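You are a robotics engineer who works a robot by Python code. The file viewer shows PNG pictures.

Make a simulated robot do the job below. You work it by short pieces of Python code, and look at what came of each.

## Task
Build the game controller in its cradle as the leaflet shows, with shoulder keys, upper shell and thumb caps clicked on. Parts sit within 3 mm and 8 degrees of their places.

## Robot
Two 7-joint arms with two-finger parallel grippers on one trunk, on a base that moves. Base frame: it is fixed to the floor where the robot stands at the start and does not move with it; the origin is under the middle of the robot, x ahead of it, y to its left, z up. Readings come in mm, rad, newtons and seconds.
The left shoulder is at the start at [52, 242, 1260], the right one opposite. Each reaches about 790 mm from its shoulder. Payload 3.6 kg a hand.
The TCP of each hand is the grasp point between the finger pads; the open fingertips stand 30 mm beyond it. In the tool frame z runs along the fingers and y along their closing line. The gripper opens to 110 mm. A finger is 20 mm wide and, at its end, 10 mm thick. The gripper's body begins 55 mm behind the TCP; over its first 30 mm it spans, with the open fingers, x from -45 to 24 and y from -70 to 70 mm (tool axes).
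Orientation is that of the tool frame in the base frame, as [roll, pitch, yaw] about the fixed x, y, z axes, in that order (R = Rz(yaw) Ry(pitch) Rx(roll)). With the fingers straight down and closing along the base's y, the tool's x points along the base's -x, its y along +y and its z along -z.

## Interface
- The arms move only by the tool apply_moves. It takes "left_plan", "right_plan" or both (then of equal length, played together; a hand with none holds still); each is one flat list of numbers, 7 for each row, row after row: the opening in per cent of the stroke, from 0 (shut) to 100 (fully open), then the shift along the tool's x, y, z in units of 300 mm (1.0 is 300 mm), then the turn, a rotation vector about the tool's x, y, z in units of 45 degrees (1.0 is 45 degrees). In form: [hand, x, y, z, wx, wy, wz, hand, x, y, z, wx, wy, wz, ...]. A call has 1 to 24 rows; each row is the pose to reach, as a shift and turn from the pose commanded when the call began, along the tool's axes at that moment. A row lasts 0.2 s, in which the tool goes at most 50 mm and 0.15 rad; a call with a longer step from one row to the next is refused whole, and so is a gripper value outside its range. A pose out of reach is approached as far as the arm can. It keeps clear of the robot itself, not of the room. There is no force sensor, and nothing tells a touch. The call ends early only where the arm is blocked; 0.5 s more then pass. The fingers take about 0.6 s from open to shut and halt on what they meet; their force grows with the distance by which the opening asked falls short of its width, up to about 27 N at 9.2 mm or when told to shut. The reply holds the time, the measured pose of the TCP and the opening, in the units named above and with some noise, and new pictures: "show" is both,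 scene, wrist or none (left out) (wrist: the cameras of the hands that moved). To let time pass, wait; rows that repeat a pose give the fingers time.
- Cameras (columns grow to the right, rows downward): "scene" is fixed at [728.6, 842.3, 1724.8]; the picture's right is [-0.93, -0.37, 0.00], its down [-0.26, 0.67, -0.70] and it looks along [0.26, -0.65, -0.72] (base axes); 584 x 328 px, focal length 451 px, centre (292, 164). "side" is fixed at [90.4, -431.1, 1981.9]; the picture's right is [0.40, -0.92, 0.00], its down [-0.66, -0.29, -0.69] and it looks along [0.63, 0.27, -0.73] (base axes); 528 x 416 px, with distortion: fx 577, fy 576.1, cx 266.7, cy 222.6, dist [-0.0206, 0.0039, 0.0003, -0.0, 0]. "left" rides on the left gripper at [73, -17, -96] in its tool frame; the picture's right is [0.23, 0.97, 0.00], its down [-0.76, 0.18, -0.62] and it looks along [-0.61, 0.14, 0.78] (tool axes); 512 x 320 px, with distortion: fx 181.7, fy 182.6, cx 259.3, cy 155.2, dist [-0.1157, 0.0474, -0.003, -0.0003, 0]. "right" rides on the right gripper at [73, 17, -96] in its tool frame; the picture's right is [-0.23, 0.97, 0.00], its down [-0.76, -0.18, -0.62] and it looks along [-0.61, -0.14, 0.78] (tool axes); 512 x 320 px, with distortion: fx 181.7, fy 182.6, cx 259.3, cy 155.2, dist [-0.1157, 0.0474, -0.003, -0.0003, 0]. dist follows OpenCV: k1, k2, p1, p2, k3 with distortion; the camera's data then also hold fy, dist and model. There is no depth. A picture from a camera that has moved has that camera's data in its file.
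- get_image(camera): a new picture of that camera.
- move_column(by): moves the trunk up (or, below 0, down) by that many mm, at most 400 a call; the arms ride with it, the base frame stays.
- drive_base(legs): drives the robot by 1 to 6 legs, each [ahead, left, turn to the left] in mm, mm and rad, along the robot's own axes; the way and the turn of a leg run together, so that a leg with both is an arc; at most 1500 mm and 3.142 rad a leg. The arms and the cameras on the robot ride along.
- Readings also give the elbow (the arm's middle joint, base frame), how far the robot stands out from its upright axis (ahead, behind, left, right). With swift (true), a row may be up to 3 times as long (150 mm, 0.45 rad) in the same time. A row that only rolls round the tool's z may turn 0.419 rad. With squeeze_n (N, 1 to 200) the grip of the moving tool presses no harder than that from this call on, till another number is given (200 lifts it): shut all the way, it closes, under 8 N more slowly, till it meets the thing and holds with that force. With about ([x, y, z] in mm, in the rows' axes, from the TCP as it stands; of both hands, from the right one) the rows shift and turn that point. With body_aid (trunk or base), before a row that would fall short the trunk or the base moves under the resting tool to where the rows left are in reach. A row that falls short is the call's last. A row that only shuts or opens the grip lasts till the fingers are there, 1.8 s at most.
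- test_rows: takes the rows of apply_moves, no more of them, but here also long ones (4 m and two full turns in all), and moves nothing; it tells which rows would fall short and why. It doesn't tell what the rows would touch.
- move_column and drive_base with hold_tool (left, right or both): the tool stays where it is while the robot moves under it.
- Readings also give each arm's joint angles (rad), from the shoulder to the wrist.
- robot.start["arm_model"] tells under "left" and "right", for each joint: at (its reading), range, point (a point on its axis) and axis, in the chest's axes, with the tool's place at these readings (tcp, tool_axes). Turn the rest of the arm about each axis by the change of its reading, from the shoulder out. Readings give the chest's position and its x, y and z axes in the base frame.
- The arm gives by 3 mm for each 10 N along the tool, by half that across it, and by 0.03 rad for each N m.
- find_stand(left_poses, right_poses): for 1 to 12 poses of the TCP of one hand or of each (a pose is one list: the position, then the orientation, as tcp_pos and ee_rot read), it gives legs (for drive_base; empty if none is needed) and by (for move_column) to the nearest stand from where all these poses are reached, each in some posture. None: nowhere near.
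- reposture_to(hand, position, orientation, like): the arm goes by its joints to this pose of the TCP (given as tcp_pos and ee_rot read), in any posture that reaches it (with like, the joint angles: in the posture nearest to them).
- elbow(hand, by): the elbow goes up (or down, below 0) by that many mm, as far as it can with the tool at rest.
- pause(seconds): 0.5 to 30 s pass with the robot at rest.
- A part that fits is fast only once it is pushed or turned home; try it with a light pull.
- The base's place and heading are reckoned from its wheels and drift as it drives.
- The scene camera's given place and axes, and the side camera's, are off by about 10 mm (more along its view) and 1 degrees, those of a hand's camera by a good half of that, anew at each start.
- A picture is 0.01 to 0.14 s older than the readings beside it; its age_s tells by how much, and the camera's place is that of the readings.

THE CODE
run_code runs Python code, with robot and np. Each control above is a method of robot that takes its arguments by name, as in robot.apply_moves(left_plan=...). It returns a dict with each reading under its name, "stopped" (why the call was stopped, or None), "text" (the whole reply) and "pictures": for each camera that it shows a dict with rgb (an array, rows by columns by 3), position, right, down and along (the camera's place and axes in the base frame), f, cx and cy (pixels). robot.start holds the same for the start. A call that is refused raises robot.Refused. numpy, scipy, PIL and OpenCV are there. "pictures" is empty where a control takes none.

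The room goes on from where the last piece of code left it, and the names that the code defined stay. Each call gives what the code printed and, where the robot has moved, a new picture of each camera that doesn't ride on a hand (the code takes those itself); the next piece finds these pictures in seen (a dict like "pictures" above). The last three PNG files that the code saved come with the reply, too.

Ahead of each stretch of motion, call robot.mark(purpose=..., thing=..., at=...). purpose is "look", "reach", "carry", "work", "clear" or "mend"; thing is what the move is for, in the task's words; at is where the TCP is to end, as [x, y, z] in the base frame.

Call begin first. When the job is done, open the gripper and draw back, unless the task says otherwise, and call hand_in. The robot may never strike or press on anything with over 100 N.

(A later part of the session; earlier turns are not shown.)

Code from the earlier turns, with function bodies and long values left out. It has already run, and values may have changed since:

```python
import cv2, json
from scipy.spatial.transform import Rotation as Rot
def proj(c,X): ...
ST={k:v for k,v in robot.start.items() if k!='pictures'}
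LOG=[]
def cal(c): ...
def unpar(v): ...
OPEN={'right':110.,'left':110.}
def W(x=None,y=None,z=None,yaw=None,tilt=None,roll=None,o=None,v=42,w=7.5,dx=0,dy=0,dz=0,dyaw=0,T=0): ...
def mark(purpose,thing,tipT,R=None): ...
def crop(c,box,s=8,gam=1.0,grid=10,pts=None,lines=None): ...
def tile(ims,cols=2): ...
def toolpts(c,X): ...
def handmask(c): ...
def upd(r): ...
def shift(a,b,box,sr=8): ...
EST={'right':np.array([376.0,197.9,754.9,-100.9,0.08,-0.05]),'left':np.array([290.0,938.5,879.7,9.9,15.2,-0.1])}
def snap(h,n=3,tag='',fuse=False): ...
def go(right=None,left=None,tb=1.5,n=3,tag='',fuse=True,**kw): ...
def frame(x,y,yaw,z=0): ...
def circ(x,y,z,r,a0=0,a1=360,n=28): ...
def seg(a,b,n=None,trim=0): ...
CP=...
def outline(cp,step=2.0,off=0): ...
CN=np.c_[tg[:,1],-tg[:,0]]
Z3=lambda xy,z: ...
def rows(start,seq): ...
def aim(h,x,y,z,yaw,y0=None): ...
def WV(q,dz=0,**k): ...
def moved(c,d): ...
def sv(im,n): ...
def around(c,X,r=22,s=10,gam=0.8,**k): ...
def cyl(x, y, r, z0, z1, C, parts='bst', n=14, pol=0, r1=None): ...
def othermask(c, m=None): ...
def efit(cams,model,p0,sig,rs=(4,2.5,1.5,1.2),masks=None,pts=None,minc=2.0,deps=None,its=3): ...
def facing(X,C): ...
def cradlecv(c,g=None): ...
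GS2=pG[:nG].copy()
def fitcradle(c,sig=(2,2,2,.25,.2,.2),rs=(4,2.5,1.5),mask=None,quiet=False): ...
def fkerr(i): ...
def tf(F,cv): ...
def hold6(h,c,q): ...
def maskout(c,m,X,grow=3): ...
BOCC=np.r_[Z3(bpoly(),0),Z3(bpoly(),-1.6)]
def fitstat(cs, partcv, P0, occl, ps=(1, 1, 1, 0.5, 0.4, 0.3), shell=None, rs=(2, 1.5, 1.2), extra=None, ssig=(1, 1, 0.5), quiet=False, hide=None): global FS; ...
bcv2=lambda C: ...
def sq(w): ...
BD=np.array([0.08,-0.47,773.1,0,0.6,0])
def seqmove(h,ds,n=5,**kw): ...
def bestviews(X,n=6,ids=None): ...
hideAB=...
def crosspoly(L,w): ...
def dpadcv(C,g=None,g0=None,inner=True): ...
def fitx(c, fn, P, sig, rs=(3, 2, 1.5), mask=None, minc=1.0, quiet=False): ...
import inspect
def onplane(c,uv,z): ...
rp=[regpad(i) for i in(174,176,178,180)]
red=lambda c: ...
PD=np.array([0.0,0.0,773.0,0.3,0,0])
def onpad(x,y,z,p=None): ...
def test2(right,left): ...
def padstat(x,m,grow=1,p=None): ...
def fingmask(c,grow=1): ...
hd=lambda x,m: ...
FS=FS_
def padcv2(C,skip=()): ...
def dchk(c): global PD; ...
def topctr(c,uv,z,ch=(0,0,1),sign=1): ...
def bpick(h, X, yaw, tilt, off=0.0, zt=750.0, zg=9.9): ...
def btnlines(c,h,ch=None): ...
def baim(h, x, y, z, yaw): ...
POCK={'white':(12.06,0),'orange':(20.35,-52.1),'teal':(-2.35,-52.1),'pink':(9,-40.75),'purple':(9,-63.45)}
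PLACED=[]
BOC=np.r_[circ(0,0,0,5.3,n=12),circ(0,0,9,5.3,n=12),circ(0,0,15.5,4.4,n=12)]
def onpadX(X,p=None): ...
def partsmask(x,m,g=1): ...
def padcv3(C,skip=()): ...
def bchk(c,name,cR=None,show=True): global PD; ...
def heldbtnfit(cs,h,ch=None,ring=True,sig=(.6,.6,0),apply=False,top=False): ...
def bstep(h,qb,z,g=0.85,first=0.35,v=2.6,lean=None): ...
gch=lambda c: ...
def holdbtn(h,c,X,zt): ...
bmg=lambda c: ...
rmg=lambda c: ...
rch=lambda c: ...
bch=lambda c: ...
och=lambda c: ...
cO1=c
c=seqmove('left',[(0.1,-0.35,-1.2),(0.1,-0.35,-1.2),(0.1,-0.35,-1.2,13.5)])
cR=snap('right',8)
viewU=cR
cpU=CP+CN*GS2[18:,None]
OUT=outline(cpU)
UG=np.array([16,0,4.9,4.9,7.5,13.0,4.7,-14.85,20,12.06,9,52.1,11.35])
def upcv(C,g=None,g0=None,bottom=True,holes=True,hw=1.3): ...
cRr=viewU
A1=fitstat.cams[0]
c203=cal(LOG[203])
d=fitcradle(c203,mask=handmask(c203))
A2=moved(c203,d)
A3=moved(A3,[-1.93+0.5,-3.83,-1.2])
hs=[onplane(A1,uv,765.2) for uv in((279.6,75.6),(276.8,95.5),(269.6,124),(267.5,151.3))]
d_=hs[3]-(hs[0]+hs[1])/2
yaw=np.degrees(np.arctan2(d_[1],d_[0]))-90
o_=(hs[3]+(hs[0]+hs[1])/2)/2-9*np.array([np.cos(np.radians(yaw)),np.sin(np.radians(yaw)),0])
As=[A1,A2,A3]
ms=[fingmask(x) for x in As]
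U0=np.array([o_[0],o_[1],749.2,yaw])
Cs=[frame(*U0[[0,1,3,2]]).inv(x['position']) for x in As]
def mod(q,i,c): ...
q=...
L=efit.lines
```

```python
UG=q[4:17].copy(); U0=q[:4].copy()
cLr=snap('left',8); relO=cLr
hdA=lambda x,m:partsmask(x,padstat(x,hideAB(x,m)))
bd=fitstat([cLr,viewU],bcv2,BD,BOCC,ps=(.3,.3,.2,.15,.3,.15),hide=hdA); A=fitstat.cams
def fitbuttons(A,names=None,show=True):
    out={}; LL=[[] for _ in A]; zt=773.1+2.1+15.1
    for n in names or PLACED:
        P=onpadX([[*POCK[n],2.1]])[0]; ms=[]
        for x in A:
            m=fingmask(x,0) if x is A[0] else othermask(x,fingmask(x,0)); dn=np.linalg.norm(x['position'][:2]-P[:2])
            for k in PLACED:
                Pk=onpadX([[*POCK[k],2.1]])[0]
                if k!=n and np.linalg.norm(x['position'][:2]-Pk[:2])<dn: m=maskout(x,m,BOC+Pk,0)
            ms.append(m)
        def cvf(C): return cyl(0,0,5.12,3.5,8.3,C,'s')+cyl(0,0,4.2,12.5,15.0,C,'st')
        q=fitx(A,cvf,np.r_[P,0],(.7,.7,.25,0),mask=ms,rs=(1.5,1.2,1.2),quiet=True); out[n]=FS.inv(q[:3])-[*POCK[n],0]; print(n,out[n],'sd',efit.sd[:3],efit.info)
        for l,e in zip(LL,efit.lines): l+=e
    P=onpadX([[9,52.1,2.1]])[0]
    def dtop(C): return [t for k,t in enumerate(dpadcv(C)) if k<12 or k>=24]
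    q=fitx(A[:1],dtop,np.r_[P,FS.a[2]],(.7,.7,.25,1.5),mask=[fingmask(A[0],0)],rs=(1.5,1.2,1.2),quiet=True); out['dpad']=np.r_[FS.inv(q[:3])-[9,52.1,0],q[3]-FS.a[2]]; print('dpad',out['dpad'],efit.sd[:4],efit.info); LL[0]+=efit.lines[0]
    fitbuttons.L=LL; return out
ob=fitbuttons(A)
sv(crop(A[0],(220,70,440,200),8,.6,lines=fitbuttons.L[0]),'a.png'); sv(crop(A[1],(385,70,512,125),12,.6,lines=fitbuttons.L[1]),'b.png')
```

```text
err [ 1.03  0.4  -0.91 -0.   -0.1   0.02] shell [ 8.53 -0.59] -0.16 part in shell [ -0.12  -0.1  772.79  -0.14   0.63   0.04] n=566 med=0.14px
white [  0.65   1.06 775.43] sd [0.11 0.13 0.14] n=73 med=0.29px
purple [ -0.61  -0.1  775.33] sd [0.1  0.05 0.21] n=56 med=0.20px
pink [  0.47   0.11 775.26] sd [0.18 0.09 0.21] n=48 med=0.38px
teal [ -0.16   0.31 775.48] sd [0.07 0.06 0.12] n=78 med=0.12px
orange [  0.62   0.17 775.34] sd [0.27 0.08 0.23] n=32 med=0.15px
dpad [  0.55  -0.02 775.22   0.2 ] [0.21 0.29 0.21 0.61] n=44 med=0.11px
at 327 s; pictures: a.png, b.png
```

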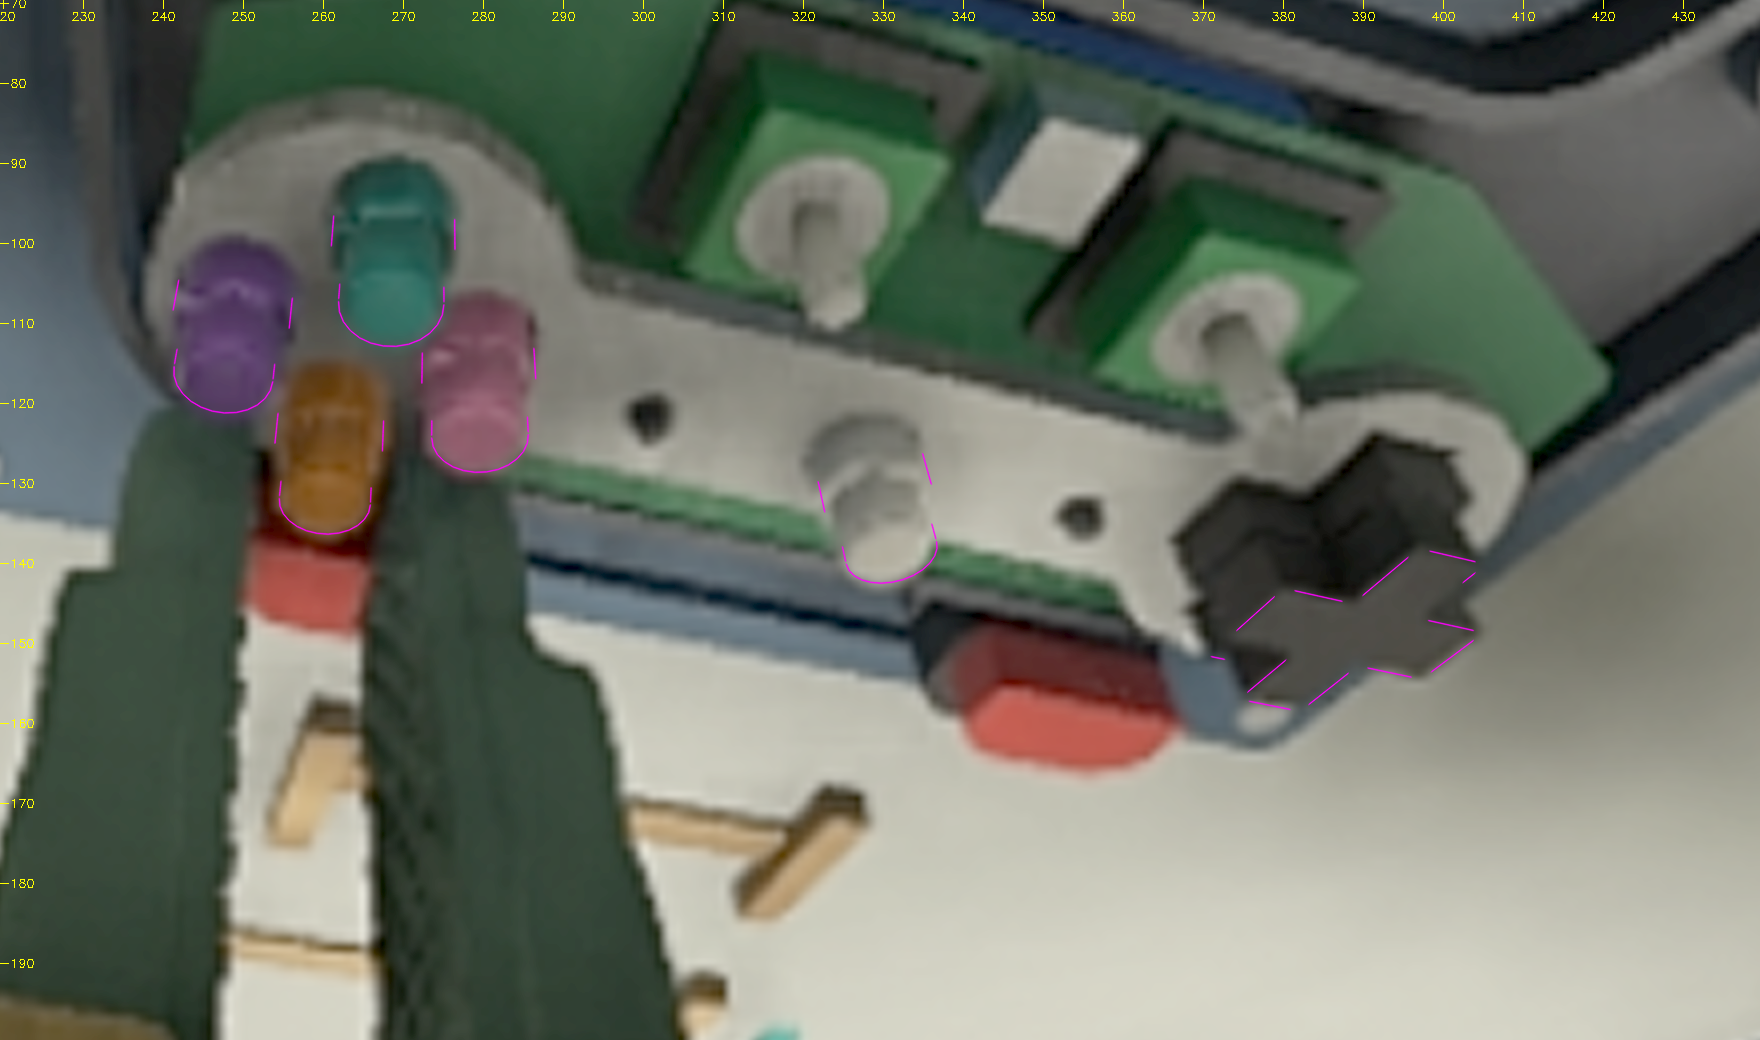

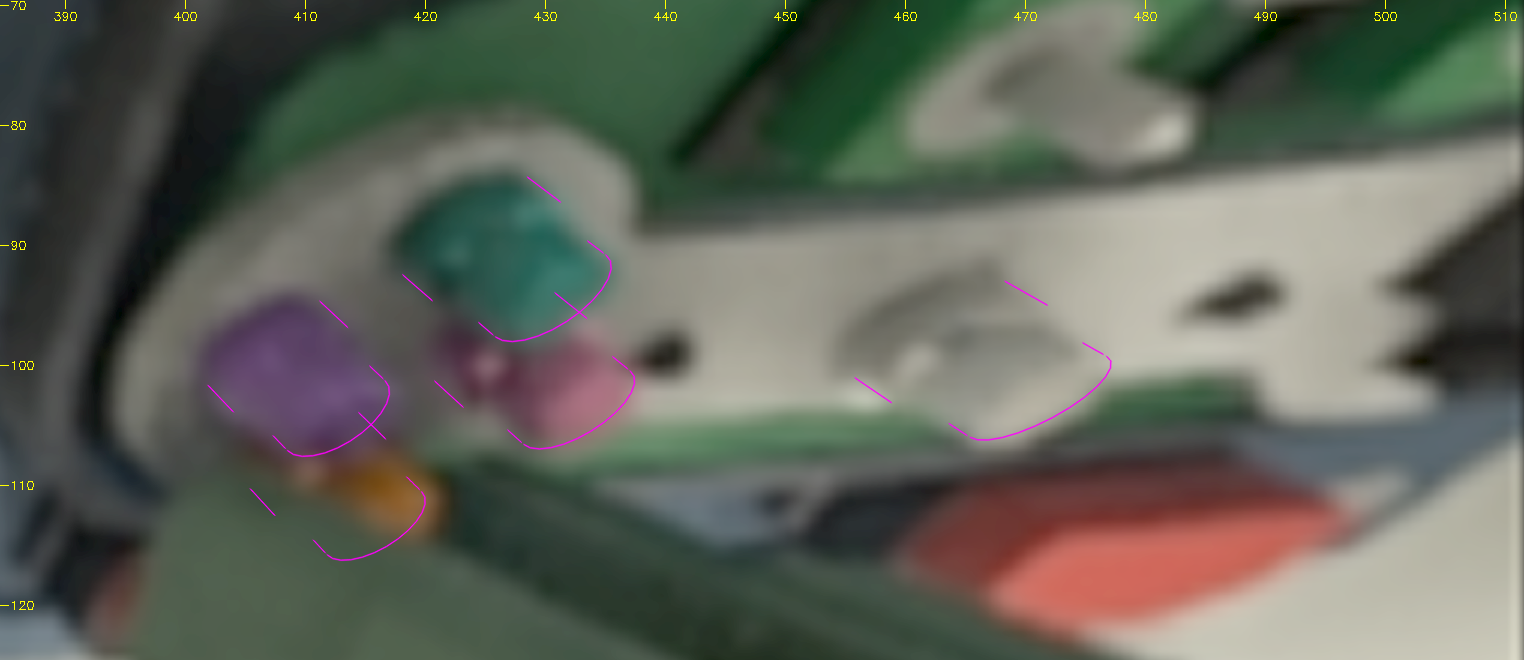

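```python
ims=[around(rp[0],(300,980,757),22,10,.45)]
for i in(193,228,55): ims.append(around(cal(LOG[i]),(297,980,757),22,10,.45))
for i in(162,161,43,173): ims.append(around(cal(LOG[i]),(500,48,757),22,10,.45))
sv(tile(ims,4),'a.png')
sv(tile([crop(cal(LOG[174]),(85,70,205,190),7,.8),crop(cal(LOG[228]),(0,50,100,130),9,.8)]),'b.png')
```

```text
at 327 s; pictures: a.png, b.png
```

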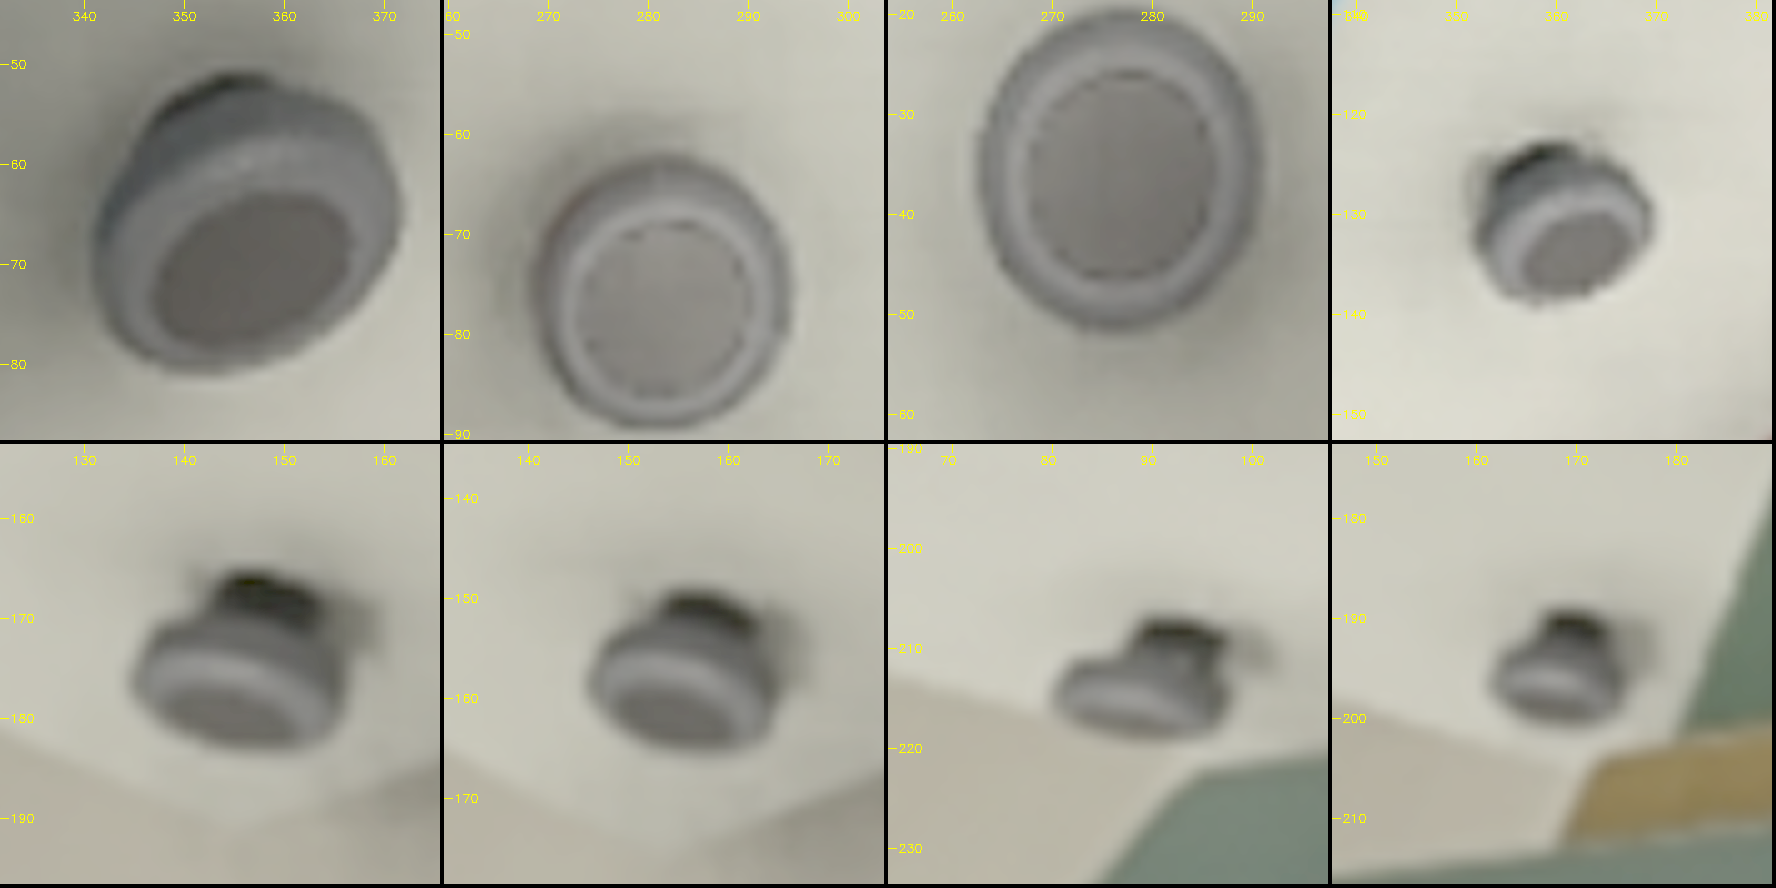

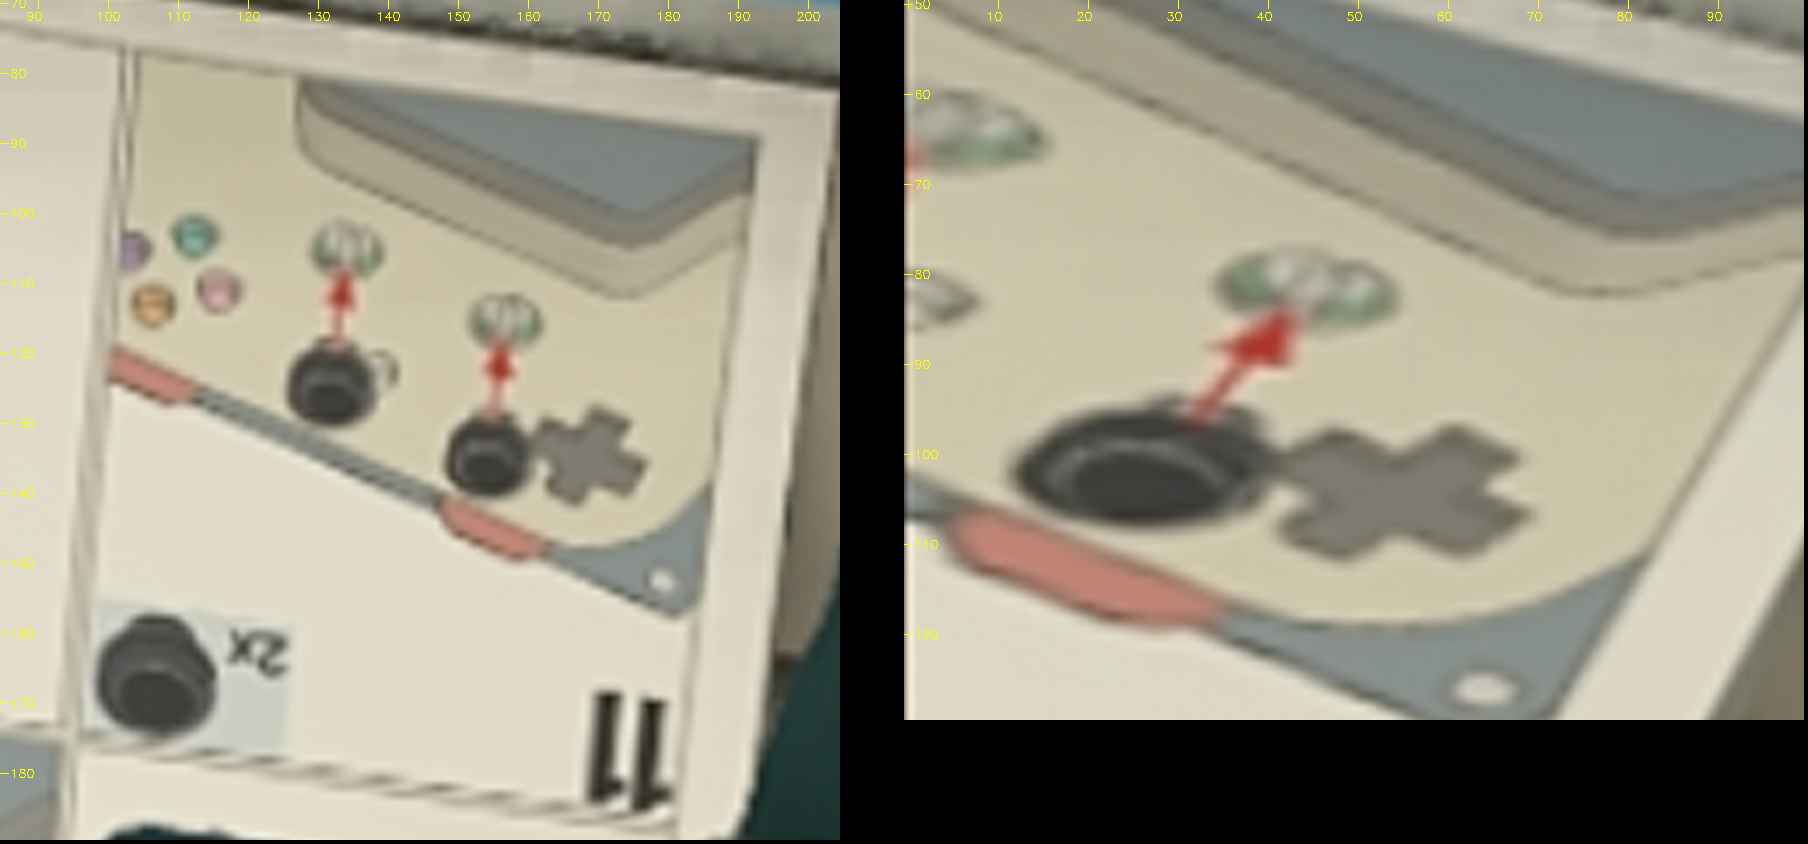

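```python
FU=frame(U0[0],U0[1],U0[3]); g_=FU([[1.0,0,0]])[0]
hu=np.array([g_[0],g_[1],784,U0[3]-90,0,0.]); hb=np.array([295,980,786,0,0,0.])
wR=[W(T=2),W(g_[0]-8,g_[1]-4,815,hu[3]+35,2,0,o=86,w=8.2),WV(hu,w=8.2)]
wL=[W(dz=10,dx=0.8,v=7),W(dz=22,dx=4,dy=6,v=17),W(190,420,826,0,8,v=40),W(262,860,822,0,1,o=36,v=47),WV(hb,12,v=36),WV(hb,v=10)]
if test2(wR+[W(dz=-29)],wL):
    mark('reach','upper shell and thumb cap',hu-[0,0,28,0,0,0])
    cR,cL=go(right=wR,left=wL); hoverS=cR; hoverC=cL
    sv(tile([cv2.resize(x['rgb'],None,fx=2.5,fy=2.5,interpolation=cv2.INTER_CUBIC) for x in(cL,cR)],1),'a.png')
```

```text
29 every row is in reach
right #258 t=333.1 rows=28 est [ 164.33   90.89  782.91 -187.21    0.11    0.28] meas-pred [ 1.47 -0.5  -1.39 -0.29  0.14  0.34] open 85.7 q [ 1.71  0.87 -1.77  1.75 -2.15  1.58  0.22] chz 1107.8
left #259 t=333.1 rows=28 est [293.7  982.23 787.01  -0.08  -0.21   0.1 ] meas-pred [-1.56  2.68  1.21 -0.09 -0.25  0.12] open 36.3 q [ 1.4   1.73 -1.55  1.61  2.03 -1.42  0.61] chz 1107.8
at 333 s; pictures: scene, side, a.png
```

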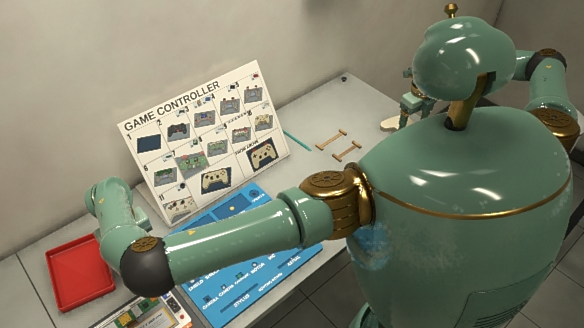

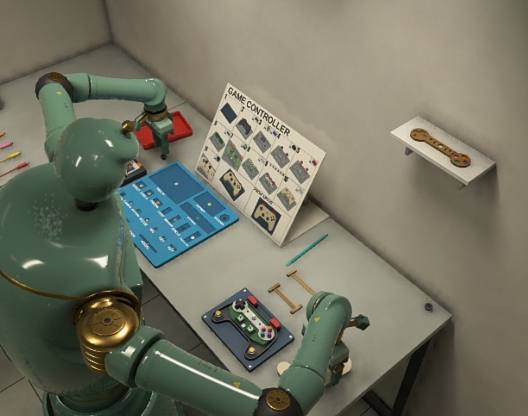

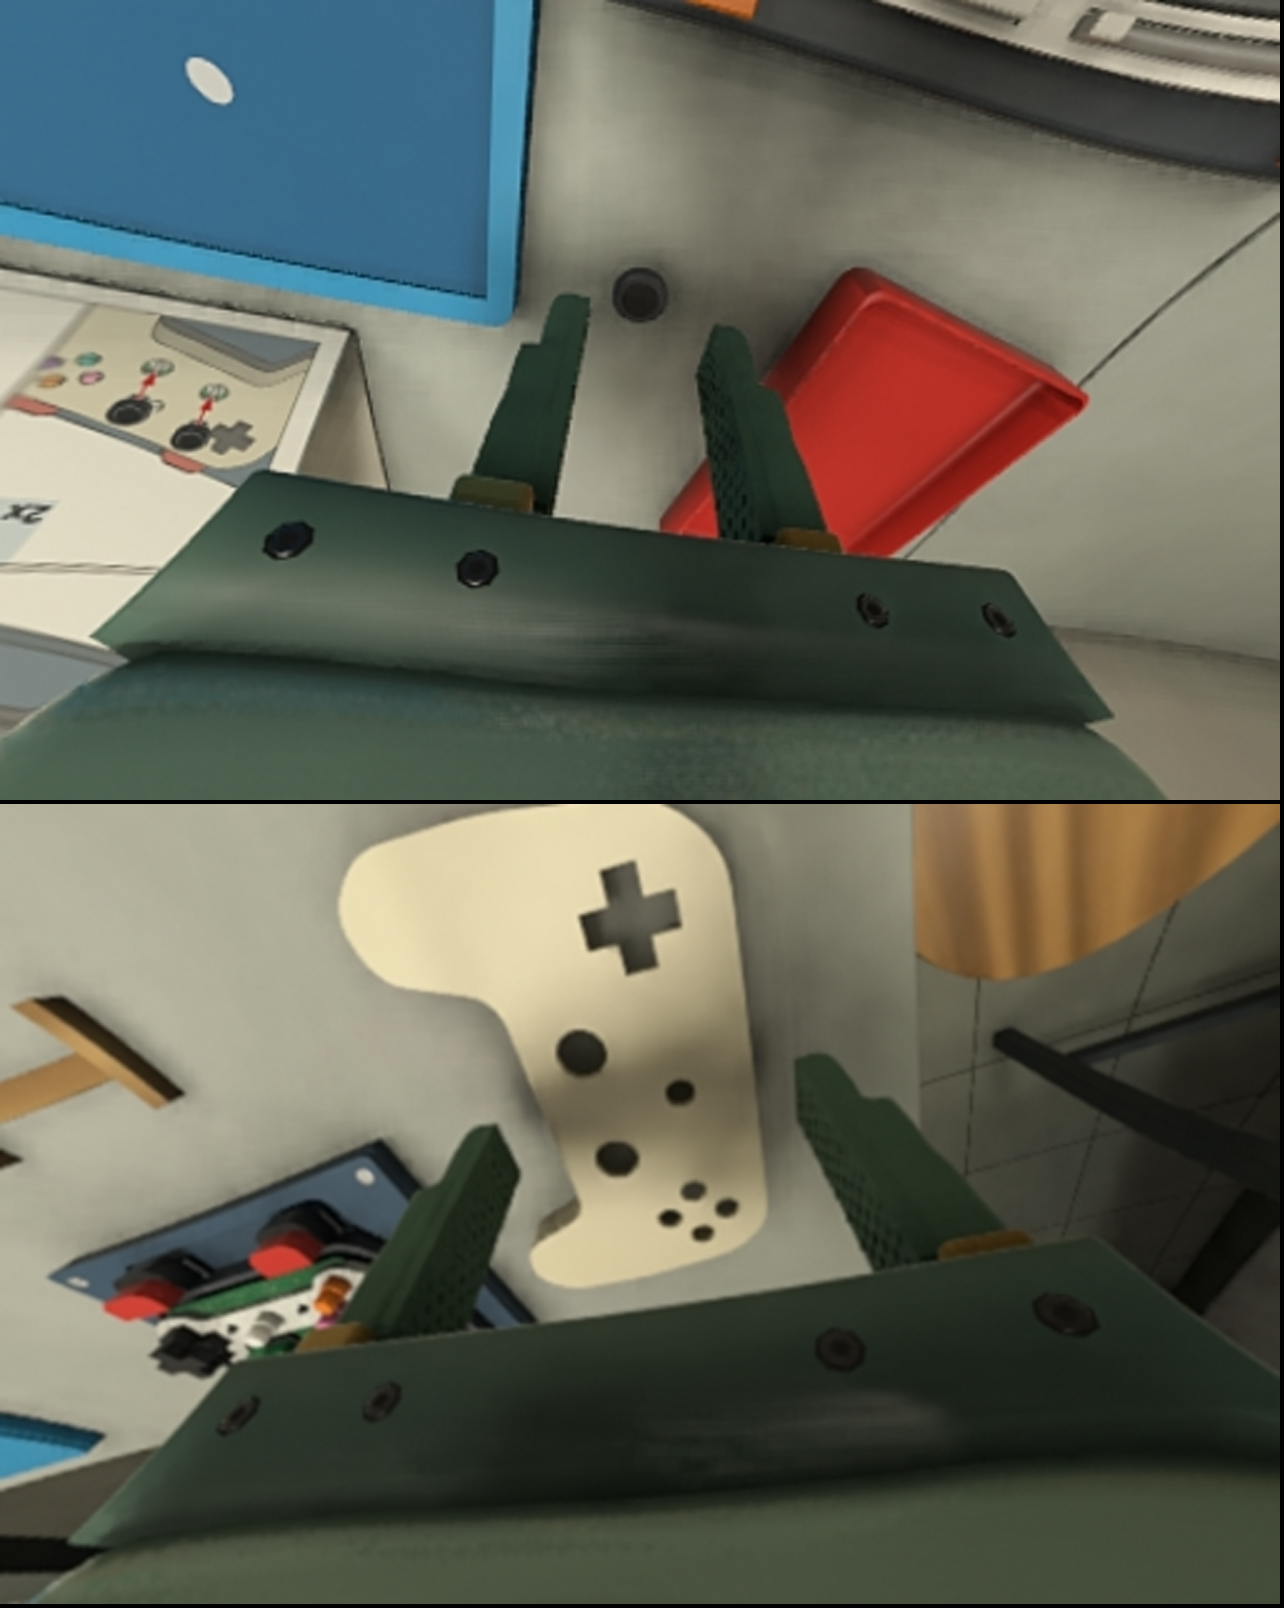

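```python
qs=fitx(hoverS,upcv,U0,(2,2,2,1),mask=[fingmask(hoverS)]); Ls=efit.lines[0]
#       R   z1  z2   rd   zd   rs
KG=np.array([10.2,8.5,13.5,6.9,16.,5.5])
def capcv(C,g=None,g0=None,stem=True,dish=True):
    g=KG if g is None else g; g0=KG if g0 is None else g0; R,z1,z2,rd,zd,rs=g; L=np.linalg.norm(C[:2]); tn=L/(C[2]-g0[2]); cv=[]
    cv+=cyl(0,0,R,z1,z2,C,'bt',n=18,pol=1)
    if tn*(g0[4]-g0[2])+g0[3]>g0[0]-0.6: cv[1]=(cv[1][0],1,0.3)
    if dish:
        e=circ(0,0,zd,rd,n=28); a=np.degrees(np.arctan2(C[1],C[0])); near=np.cos(np.radians(np.linspace(0,360,28)-a))>(-0.3 if tn>0.5 else -2); cv.append((e,1,1.*near))
    if stem:
        e=cyl(0,0,rs,0,5,C,'b',n=12)[0][0]; e0=cyl(0,0,g0[5],0,5,C,'b',n=12)[0][0]; P=e0+(C-e0)*(g0[1]/C[2]); cv.append((e,1,1.*(np.hypot(P[:,0],P[:,1])>g0[0]+0.7)))
    return cv
def fitcap(cs,P,free=None,sig=(2,2,0),cam=None,rs=(3,2,1.5,1.2),masks=None):
    P=np.array(P,float); C=[np.array(c['position'])-P for c in cs]; n=len(cs); cam=np.zeros((n,3)) if cam is None else np.array(cam,float)
    q=efit(cs,lambda q,i,c:(c,[(t[0]+q[:3]+q[9+3*i:12+3*i],)+tuple(t[1:]) for t in capcv(C[i],q[3:9])]),np.r_[P,KG,np.zeros(3*n)],np.r_[sig,np.zeros(6) if free is None else free,cam.ravel()],rs=rs,minc=1.0,masks=masks or [fingmask(c,0) for c in cs])
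    print('cap',q[:9],'sd',efit.sd[:9],efit.info,np.round(q[9:],1) if n>1 else ''); return q
u=np.array([256,118.]); Xc=onplane(hoverC,u,765); print(Xc)
cs=[rp[0],hoverC,cal(LOG[193]),cal(LOG[228]),cal(LOG[195]),cal(LOG[162]),cal(LOG[161])]
init=[onplane(cs[0],(356.5,70.5),765.2),onplane(cs[1],(255.6,119),766),onplane(cs[2],(281.6,77.3),766),onplane(cs[3],(276.8,36.2),766)]
init.append(init[2]); init+=[onplane(cs[5],(144.5,179.8),766),onplane(cs[6],(154.5,161.8),766)]; print(np.round(init,1))
cs2=[moved(c,np.r_[init[0][:2]-x[:2],0 if k==0 else -0.8]) for k,(c,x) in enumerate(zip(cs,init))]
for it in range(2):
    q=fitcap(cs2,[init[0][0],init[0][1],749.2],free=[1,2,2,1,2,1],sig=(0,0,0),cam=[[2,2,.1]]+[[2,2,.5]]*6); KG=q[3:9].copy(); L=efit.lines
    cs2=[moved(c,-q[9+3*i:12+3*i]) for i,c in enumerate(cs2)]
sv(tile([around(c,init[0]-[0,0,5],22,10,.45,lines=l) for c,l in zip(cs2,L)],4),'a.png')
```

```text
part [162.27  92.41 749.42 -96.89   0.     0.  ] sd [0.03 0.02 0.05 0.02 0.   0.  ] n=416 med=0.15px
[291.   979.39 765.  ]
[[297.1 978.5 765.2]
 [291.5 979.2 766. ]
 [293.4 980.4 766. ]
 [292.9 978.6 766. ]
 [293.4 980.4 766. ]
 [496.8  56.3 766. ]
 [498.1  54.  766. ]]
cap [297.12 978.47 749.2    9.88   8.7   13.1    6.54  14.5    5.26] sd [0.   0.   0.   0.04 0.23 0.24 0.03 0.21 0.2 ] n=413 med=0.09px [ 1.2  1.1  0.   1.7  0.3 -0.5 -0.5 -0.4  0.2  0.2  0.3  0.   0.1 -0.4  0.3  1.9 -3.4  0.1  1.6 -2.4  0.1]
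cap [297.12 978.47 749.2    9.93   8.28  12.5    6.55  14.08   5.84] sd [0.   0.   0.   0.04 0.23 0.23 0.03 0.21 0.19] n=407 med=0.09px [ 0.3  0.2  0.   0.4  0.1 -0.3 -0.1 -0.1  0.1  0.   0.1 -0.  -0.1 -0.1  0.2  0.6 -0.9 -0.2  0.7 -1.1 -0.5]
at 333 s; pictures: a.png
```

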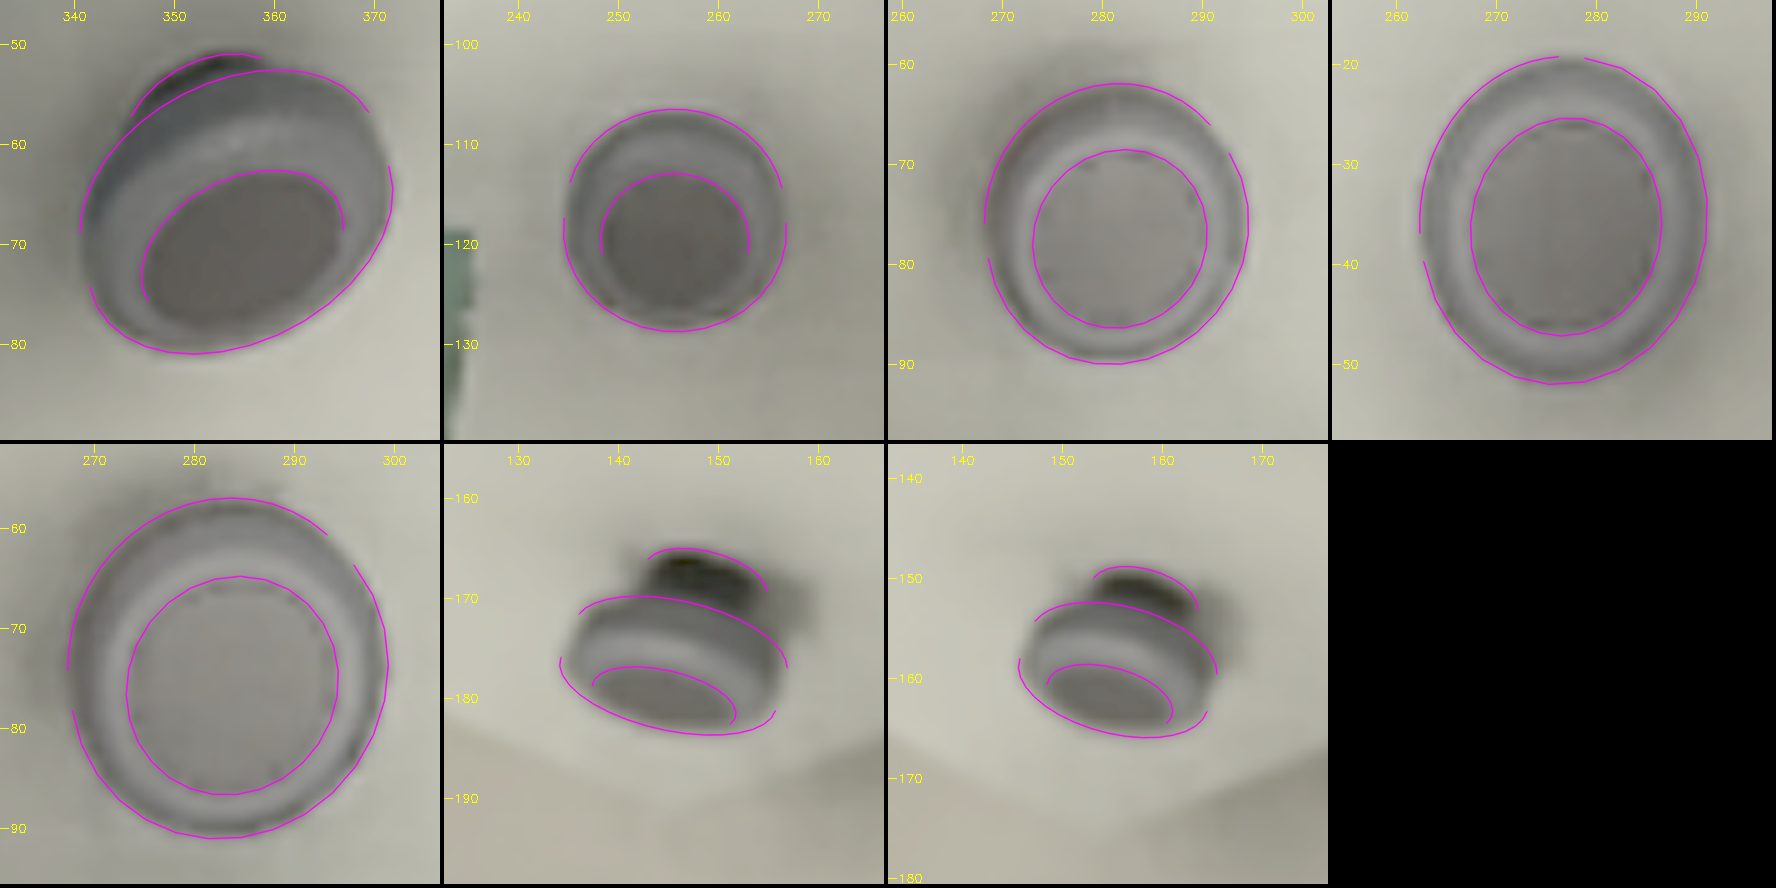

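```python
KG=np.array([9.92,8.4,12.7,6.55,14.2,5.6])
qc=fitcap([hoverC],[292,979.5,750.0]); 
pc=bpick('left',qc,0,0,off=0,zt=750.0,zg=5.5); pc[1]-=0.3
g_=frame(qs[0],qs[1],qs[3])([[0.98+0.0,0,0]])[0]; t=np.radians(qs[3]-90); ps=np.array([g_[0]-0.25*np.sin(t),g_[1]+0.25*np.cos(t),qs[2]+6.6,qs[3]-90,0,0]); print(ps,pc)
mark('reach','upper shell and thumb cap',ps)
cR,cL=go(right=[WV(ps,14,v=8),WV(ps,2,v=6),WV(ps,v=2.5),W(T=.7)],left=[WV(pc,14,v=8),WV(pc,2,v=6),WV(pc,v=2.5),W(T=.7)],tb=1); lowS=cR; lowC=cL
qs2=fitx(lowS,upcv,qs,(2,2,2,1),mask=[fingmask(lowS)]); Ls=efit.lines[0]; print('shell in tool',lowS['R'].T@(qs2[:3]-lowS['p'])-[0,0,30],lowS['par'][3]-qs2[3])
qc2=fitcap([lowC],qc[:3]); print('cap in tool',lowC['R'].T@(qc2[:3]-lowC['p'])-[0,0,30],fkerr(lowC['id']))
sv(tile([crop(lowS,(100,0,360,220),4,.8,lines=Ls),around(lowC,qc2[:3]+[0,0,8],30,13,.5,lines=efit.lines[0])]),'a.png')
```

```text
cap [293.11 979.47 750.     9.92   8.4   12.7    6.55  14.2    5.6 ] sd [0.06 0.06 0.   0.   0.   0.   0.   0.   0.  ] n=52 med=0.13px 
[ 162.12   91.19  756.02 -186.89    0.      0.  ] [293.11 979.82 755.5    0.     0.     0.  ]
right #260 t=334.8 rows=7 est [ 162.07   91.31  756.27 -186.71   -0.09    0.  ] meas-pred [-0.12  0.28  0.57  0.38 -0.19  0.01] open 85.7 q [ 1.66  0.87 -1.78  1.74 -2.16  1.52  0.24] chz 1107.8
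left #261 t=334.8 rows=7 est [293.09 979.43 755.6    0.14   0.02  -0.1 ] meas-pred [-0.04 -0.84  0.22  0.3   0.05 -0.21] open 36.3 q [ 1.36  1.69 -1.6   1.57  1.99 -1.29  0.57] chz 1107.8
part [162.45  93.   748.75 -97.15   0.     0.  ] sd [0.03 0.02 0.04 0.02 0.   0.  ] n=314 med=0.17px
shell in tool [ 0.17 -1.72  7.52] -89.56483923430633
cap [292.04 979.88 750.     9.92   8.4   12.7    6.55  14.2    5.6 ] sd [0.07 0.07 0.   0.   0.   0.   0.   0.   0.  ] n=52 med=0.19px 
cap in tool [1.05 0.46 5.6 ] [ 0.18  0.05  1.15  0.41  0.08 -0.12]
at 335 s; pictures: scene, side, a.png
```

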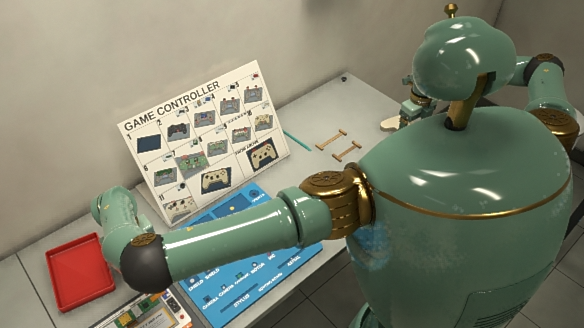

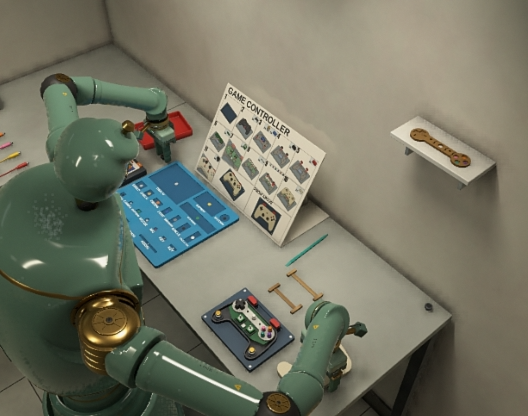

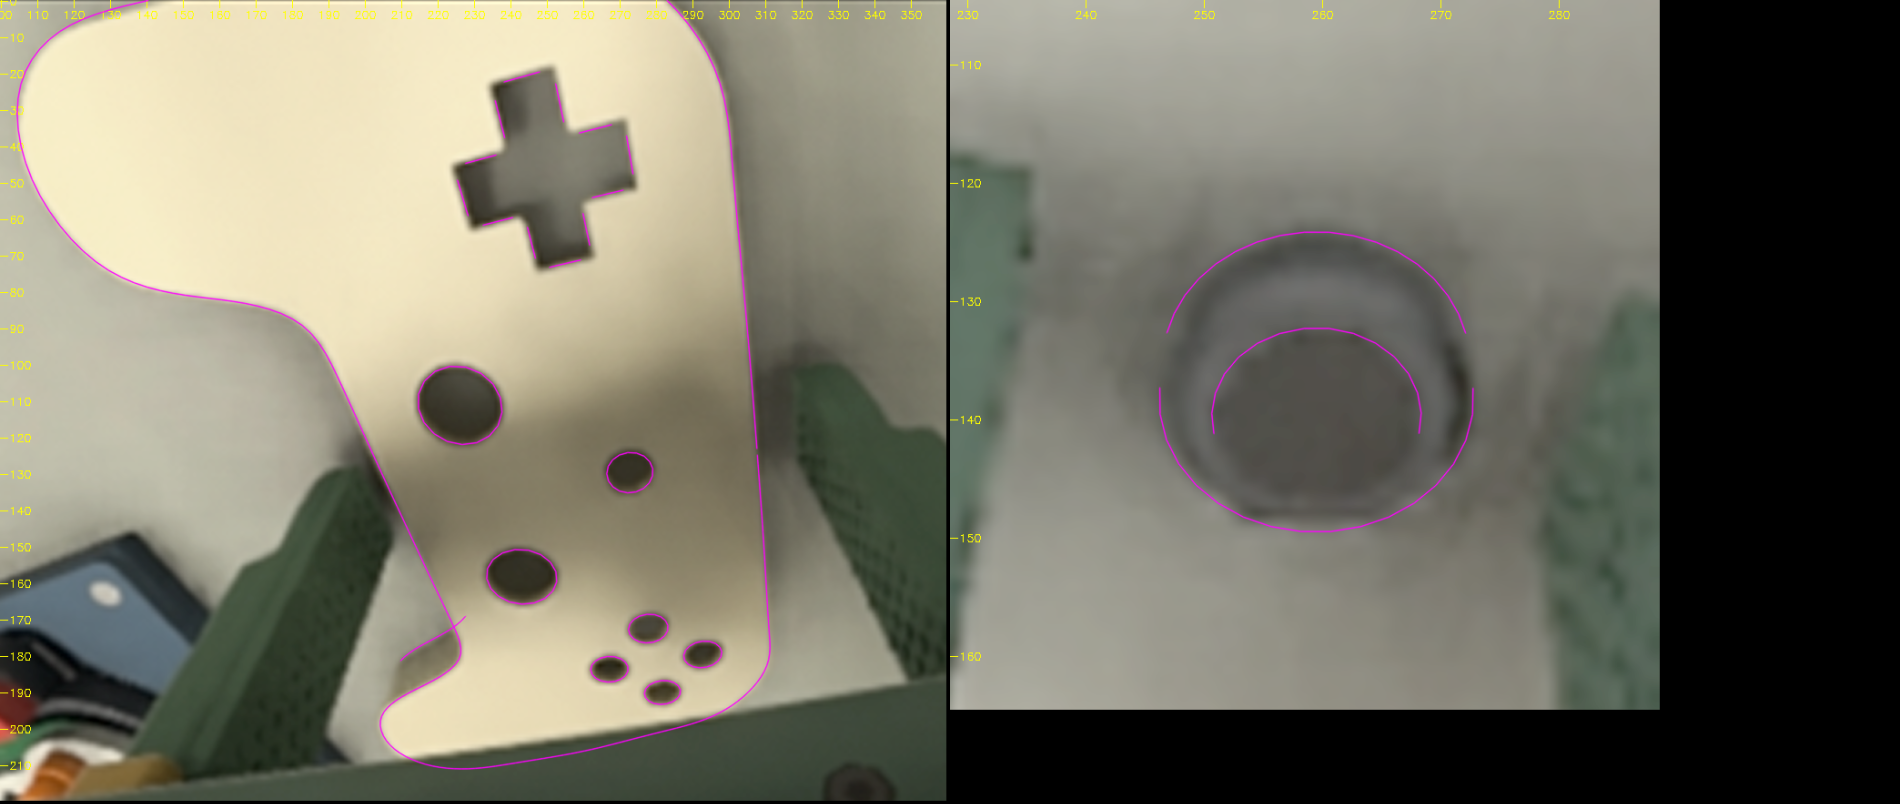

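```python
s={h:EST[h].copy() for h in EST}
sR=[np.r_[s['right']+[0,0.4,-0.3,-0.3,0,0],o] for o in(78,72,60,0,0,0)]; sL=[np.r_[s['left']+[-0.3,0.75,0,0,0,0],o] for o in(32,27,25,25,25,25)]
r=upd(robot.apply_moves(right_plan=rows(s['right'],sR),left_plan=rows(s['left'],sL),squeeze_n=27))
for h,q_ in(('right',sR),('left',sL)): EST[h]=q_[-1][:6].copy(); OPEN[h]=q_[-1][6]
gS=snap('right',6); c=snap('left',6); print(ST['clock'],ST['right_opening'],ST['left_opening'],gS['dev'],c['dev'])
def fitup(c,P,free=True,sig=(1,1,1,.5,.3,.3),mask=None):
    P=np.r_[P,np.zeros(6-len(P))]; PR=lambda p:(lambda X:np.array(X)@Rot.from_euler('ZYX',p[3:6],degrees=True).as_matrix().T+p[:3]); C=Rot.from_euler('ZYX',P[3:6],degrees=True).as_matrix().T@(c['position']-P[:3])
    def gg(b): g=UG.copy(); g[1]+=b; g[2:7]-=b; return g
    q=efit([c],lambda q,i,c:(c,tf(PR(q),upcv(C,gg(q[6]),bottom=False))),np.r_[P,0],np.r_[sig,.3 if free else 0],rs=(2.5,1.5,1.2),masks=[fingmask(c) if mask is None else mask]); print('upper',q,'sd',efit.sd,efit.info); return q
qs3=fitup(gS,qs2); Ls=efit.lines[0]; qs3b=fitup(gS,qs2,sig=(1,1,1,.5,0,0))
qc3=fitcap([c],qc2[:3]); print('cap in tool',c['R'].T@(qc3[:3]-c['p'])-[0,0,30],fkerr(c['id'])); lowC=c
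sv(tile([crop(gS,(100,0,360,220),4,.8,lines=Ls),around(c,qc3[:3]+[0,0,8],30,13,.5,lines=efit.lines[0])]),'a.png')
```

```text
336.5 69.3 24.5 [ 0.22  0.73  1.49 -0.04 -0.05 -0.02] [-0.03 -0.88 -0.02  0.15 -0.06 -0.11]
upper [162.84  92.63 748.52 -96.95  -0.11   0.17  -0.18] sd [0.03 0.03 0.05 0.02 0.09 0.06 0.01] n=267 med=0.14px
upper [162.79  92.67 748.46 -96.94   0.     0.    -0.17] sd [0.02 0.02 0.04 0.02 0.   0.   0.01] n=270 med=0.16px
cap [292.   980.5  750.     9.92   8.4   12.7    6.55  14.2    5.6 ] sd [0.07 0.09 0.   0.   0.   0.   0.   0.   0.  ] n=43 med=0.25px 
cap in tool [0.79 0.33 5.6 ] [ 0.61 -0.5   1.09  0.17  0.04 -0.06]
at 337 s; pictures: scene, side, a.png
```

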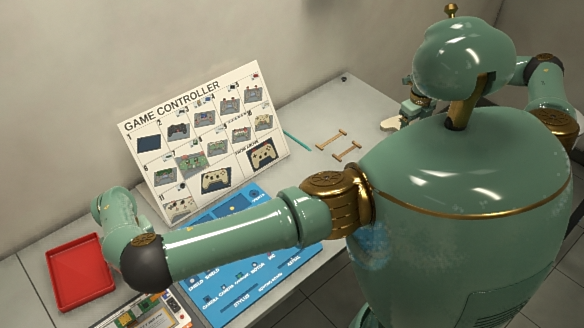

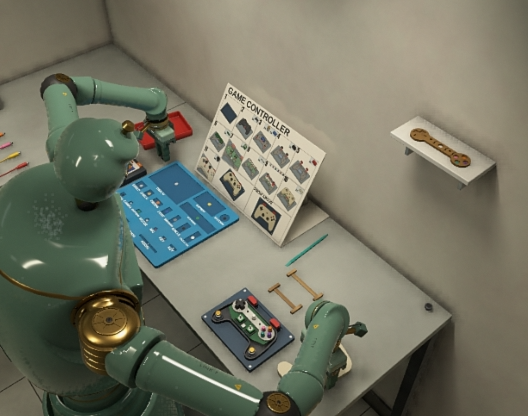

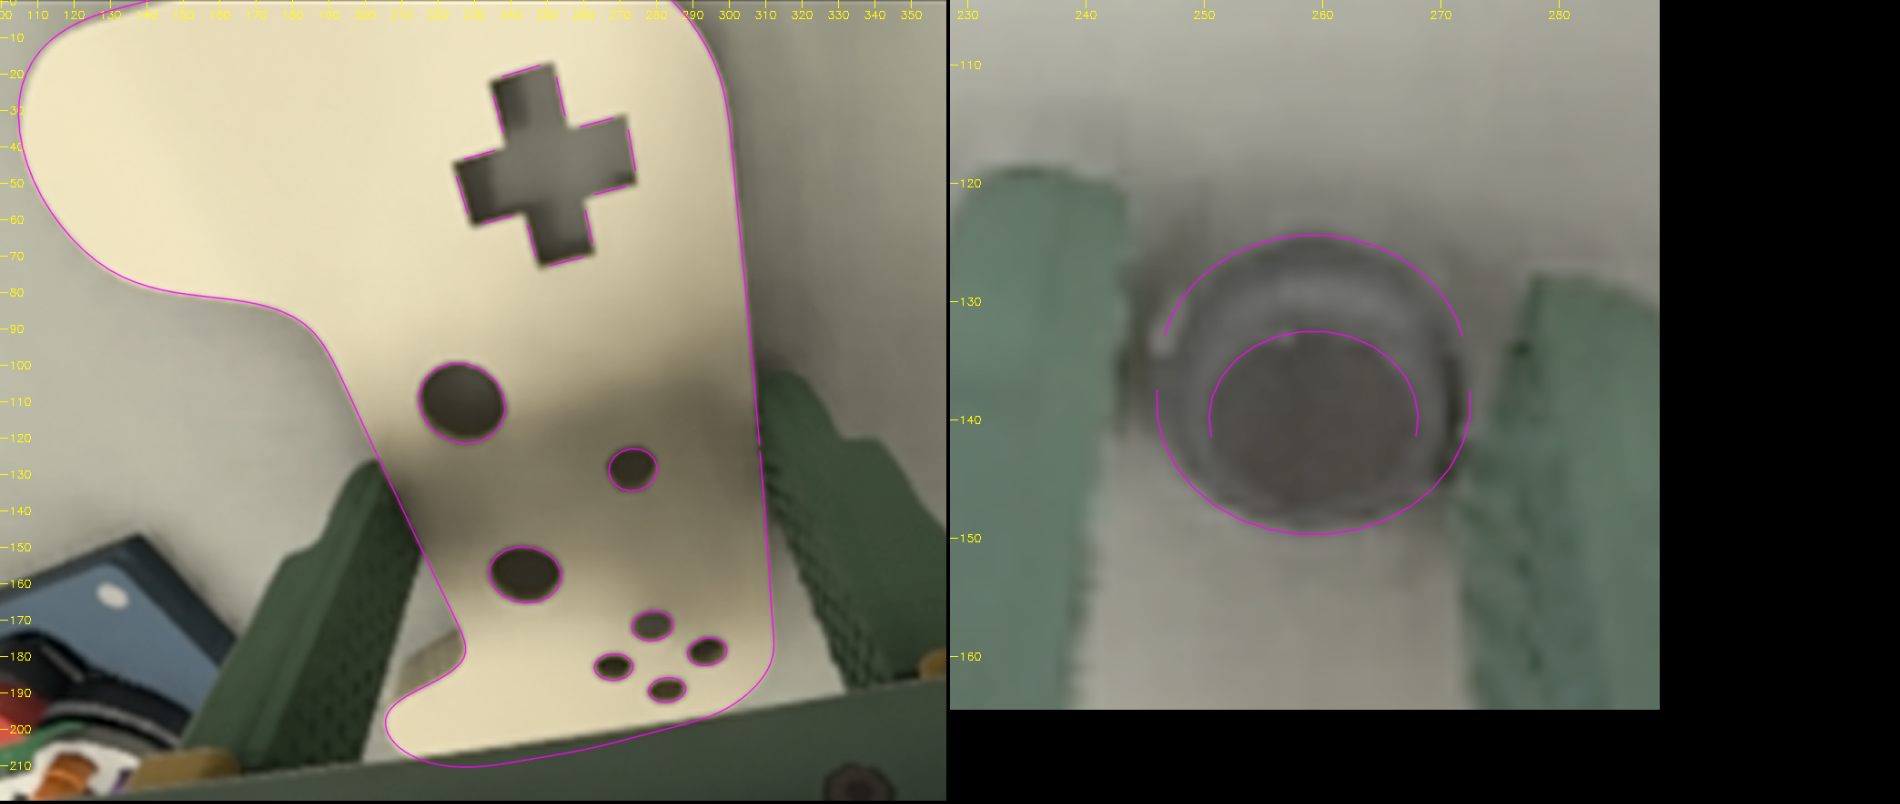

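```python
hold6('right',gS,qs3[:6])
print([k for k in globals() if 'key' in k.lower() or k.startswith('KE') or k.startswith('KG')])
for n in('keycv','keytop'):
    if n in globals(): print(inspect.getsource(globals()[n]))
v=aim('right',*FS([[0,0,790]])[0],FS.a[2],-90); print(v)
sim=dict(gS); sim['p'],sim['R']=unpar(v); sim=cal(sim)
im=crop(gS,(0,0,512,240),3,.8,grid=50,lines=[(proj(sim,x[0]),1) for x in cradlecv(sim)]+[(proj(sim,FS(Z3(OUT,770.9))),2)]+[(proj(sim,FS(Z3(sq(1)*[8,14]+[44.5,s*43.85],781.5))),3) for s in(1,-1)])
sv(im,'a.png')
```

```text
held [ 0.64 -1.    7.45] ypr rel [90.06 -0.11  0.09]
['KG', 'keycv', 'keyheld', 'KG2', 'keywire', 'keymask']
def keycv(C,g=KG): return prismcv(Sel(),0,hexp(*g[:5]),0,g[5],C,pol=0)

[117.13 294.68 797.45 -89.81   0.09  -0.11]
at 337 s; pictures: a.png
```

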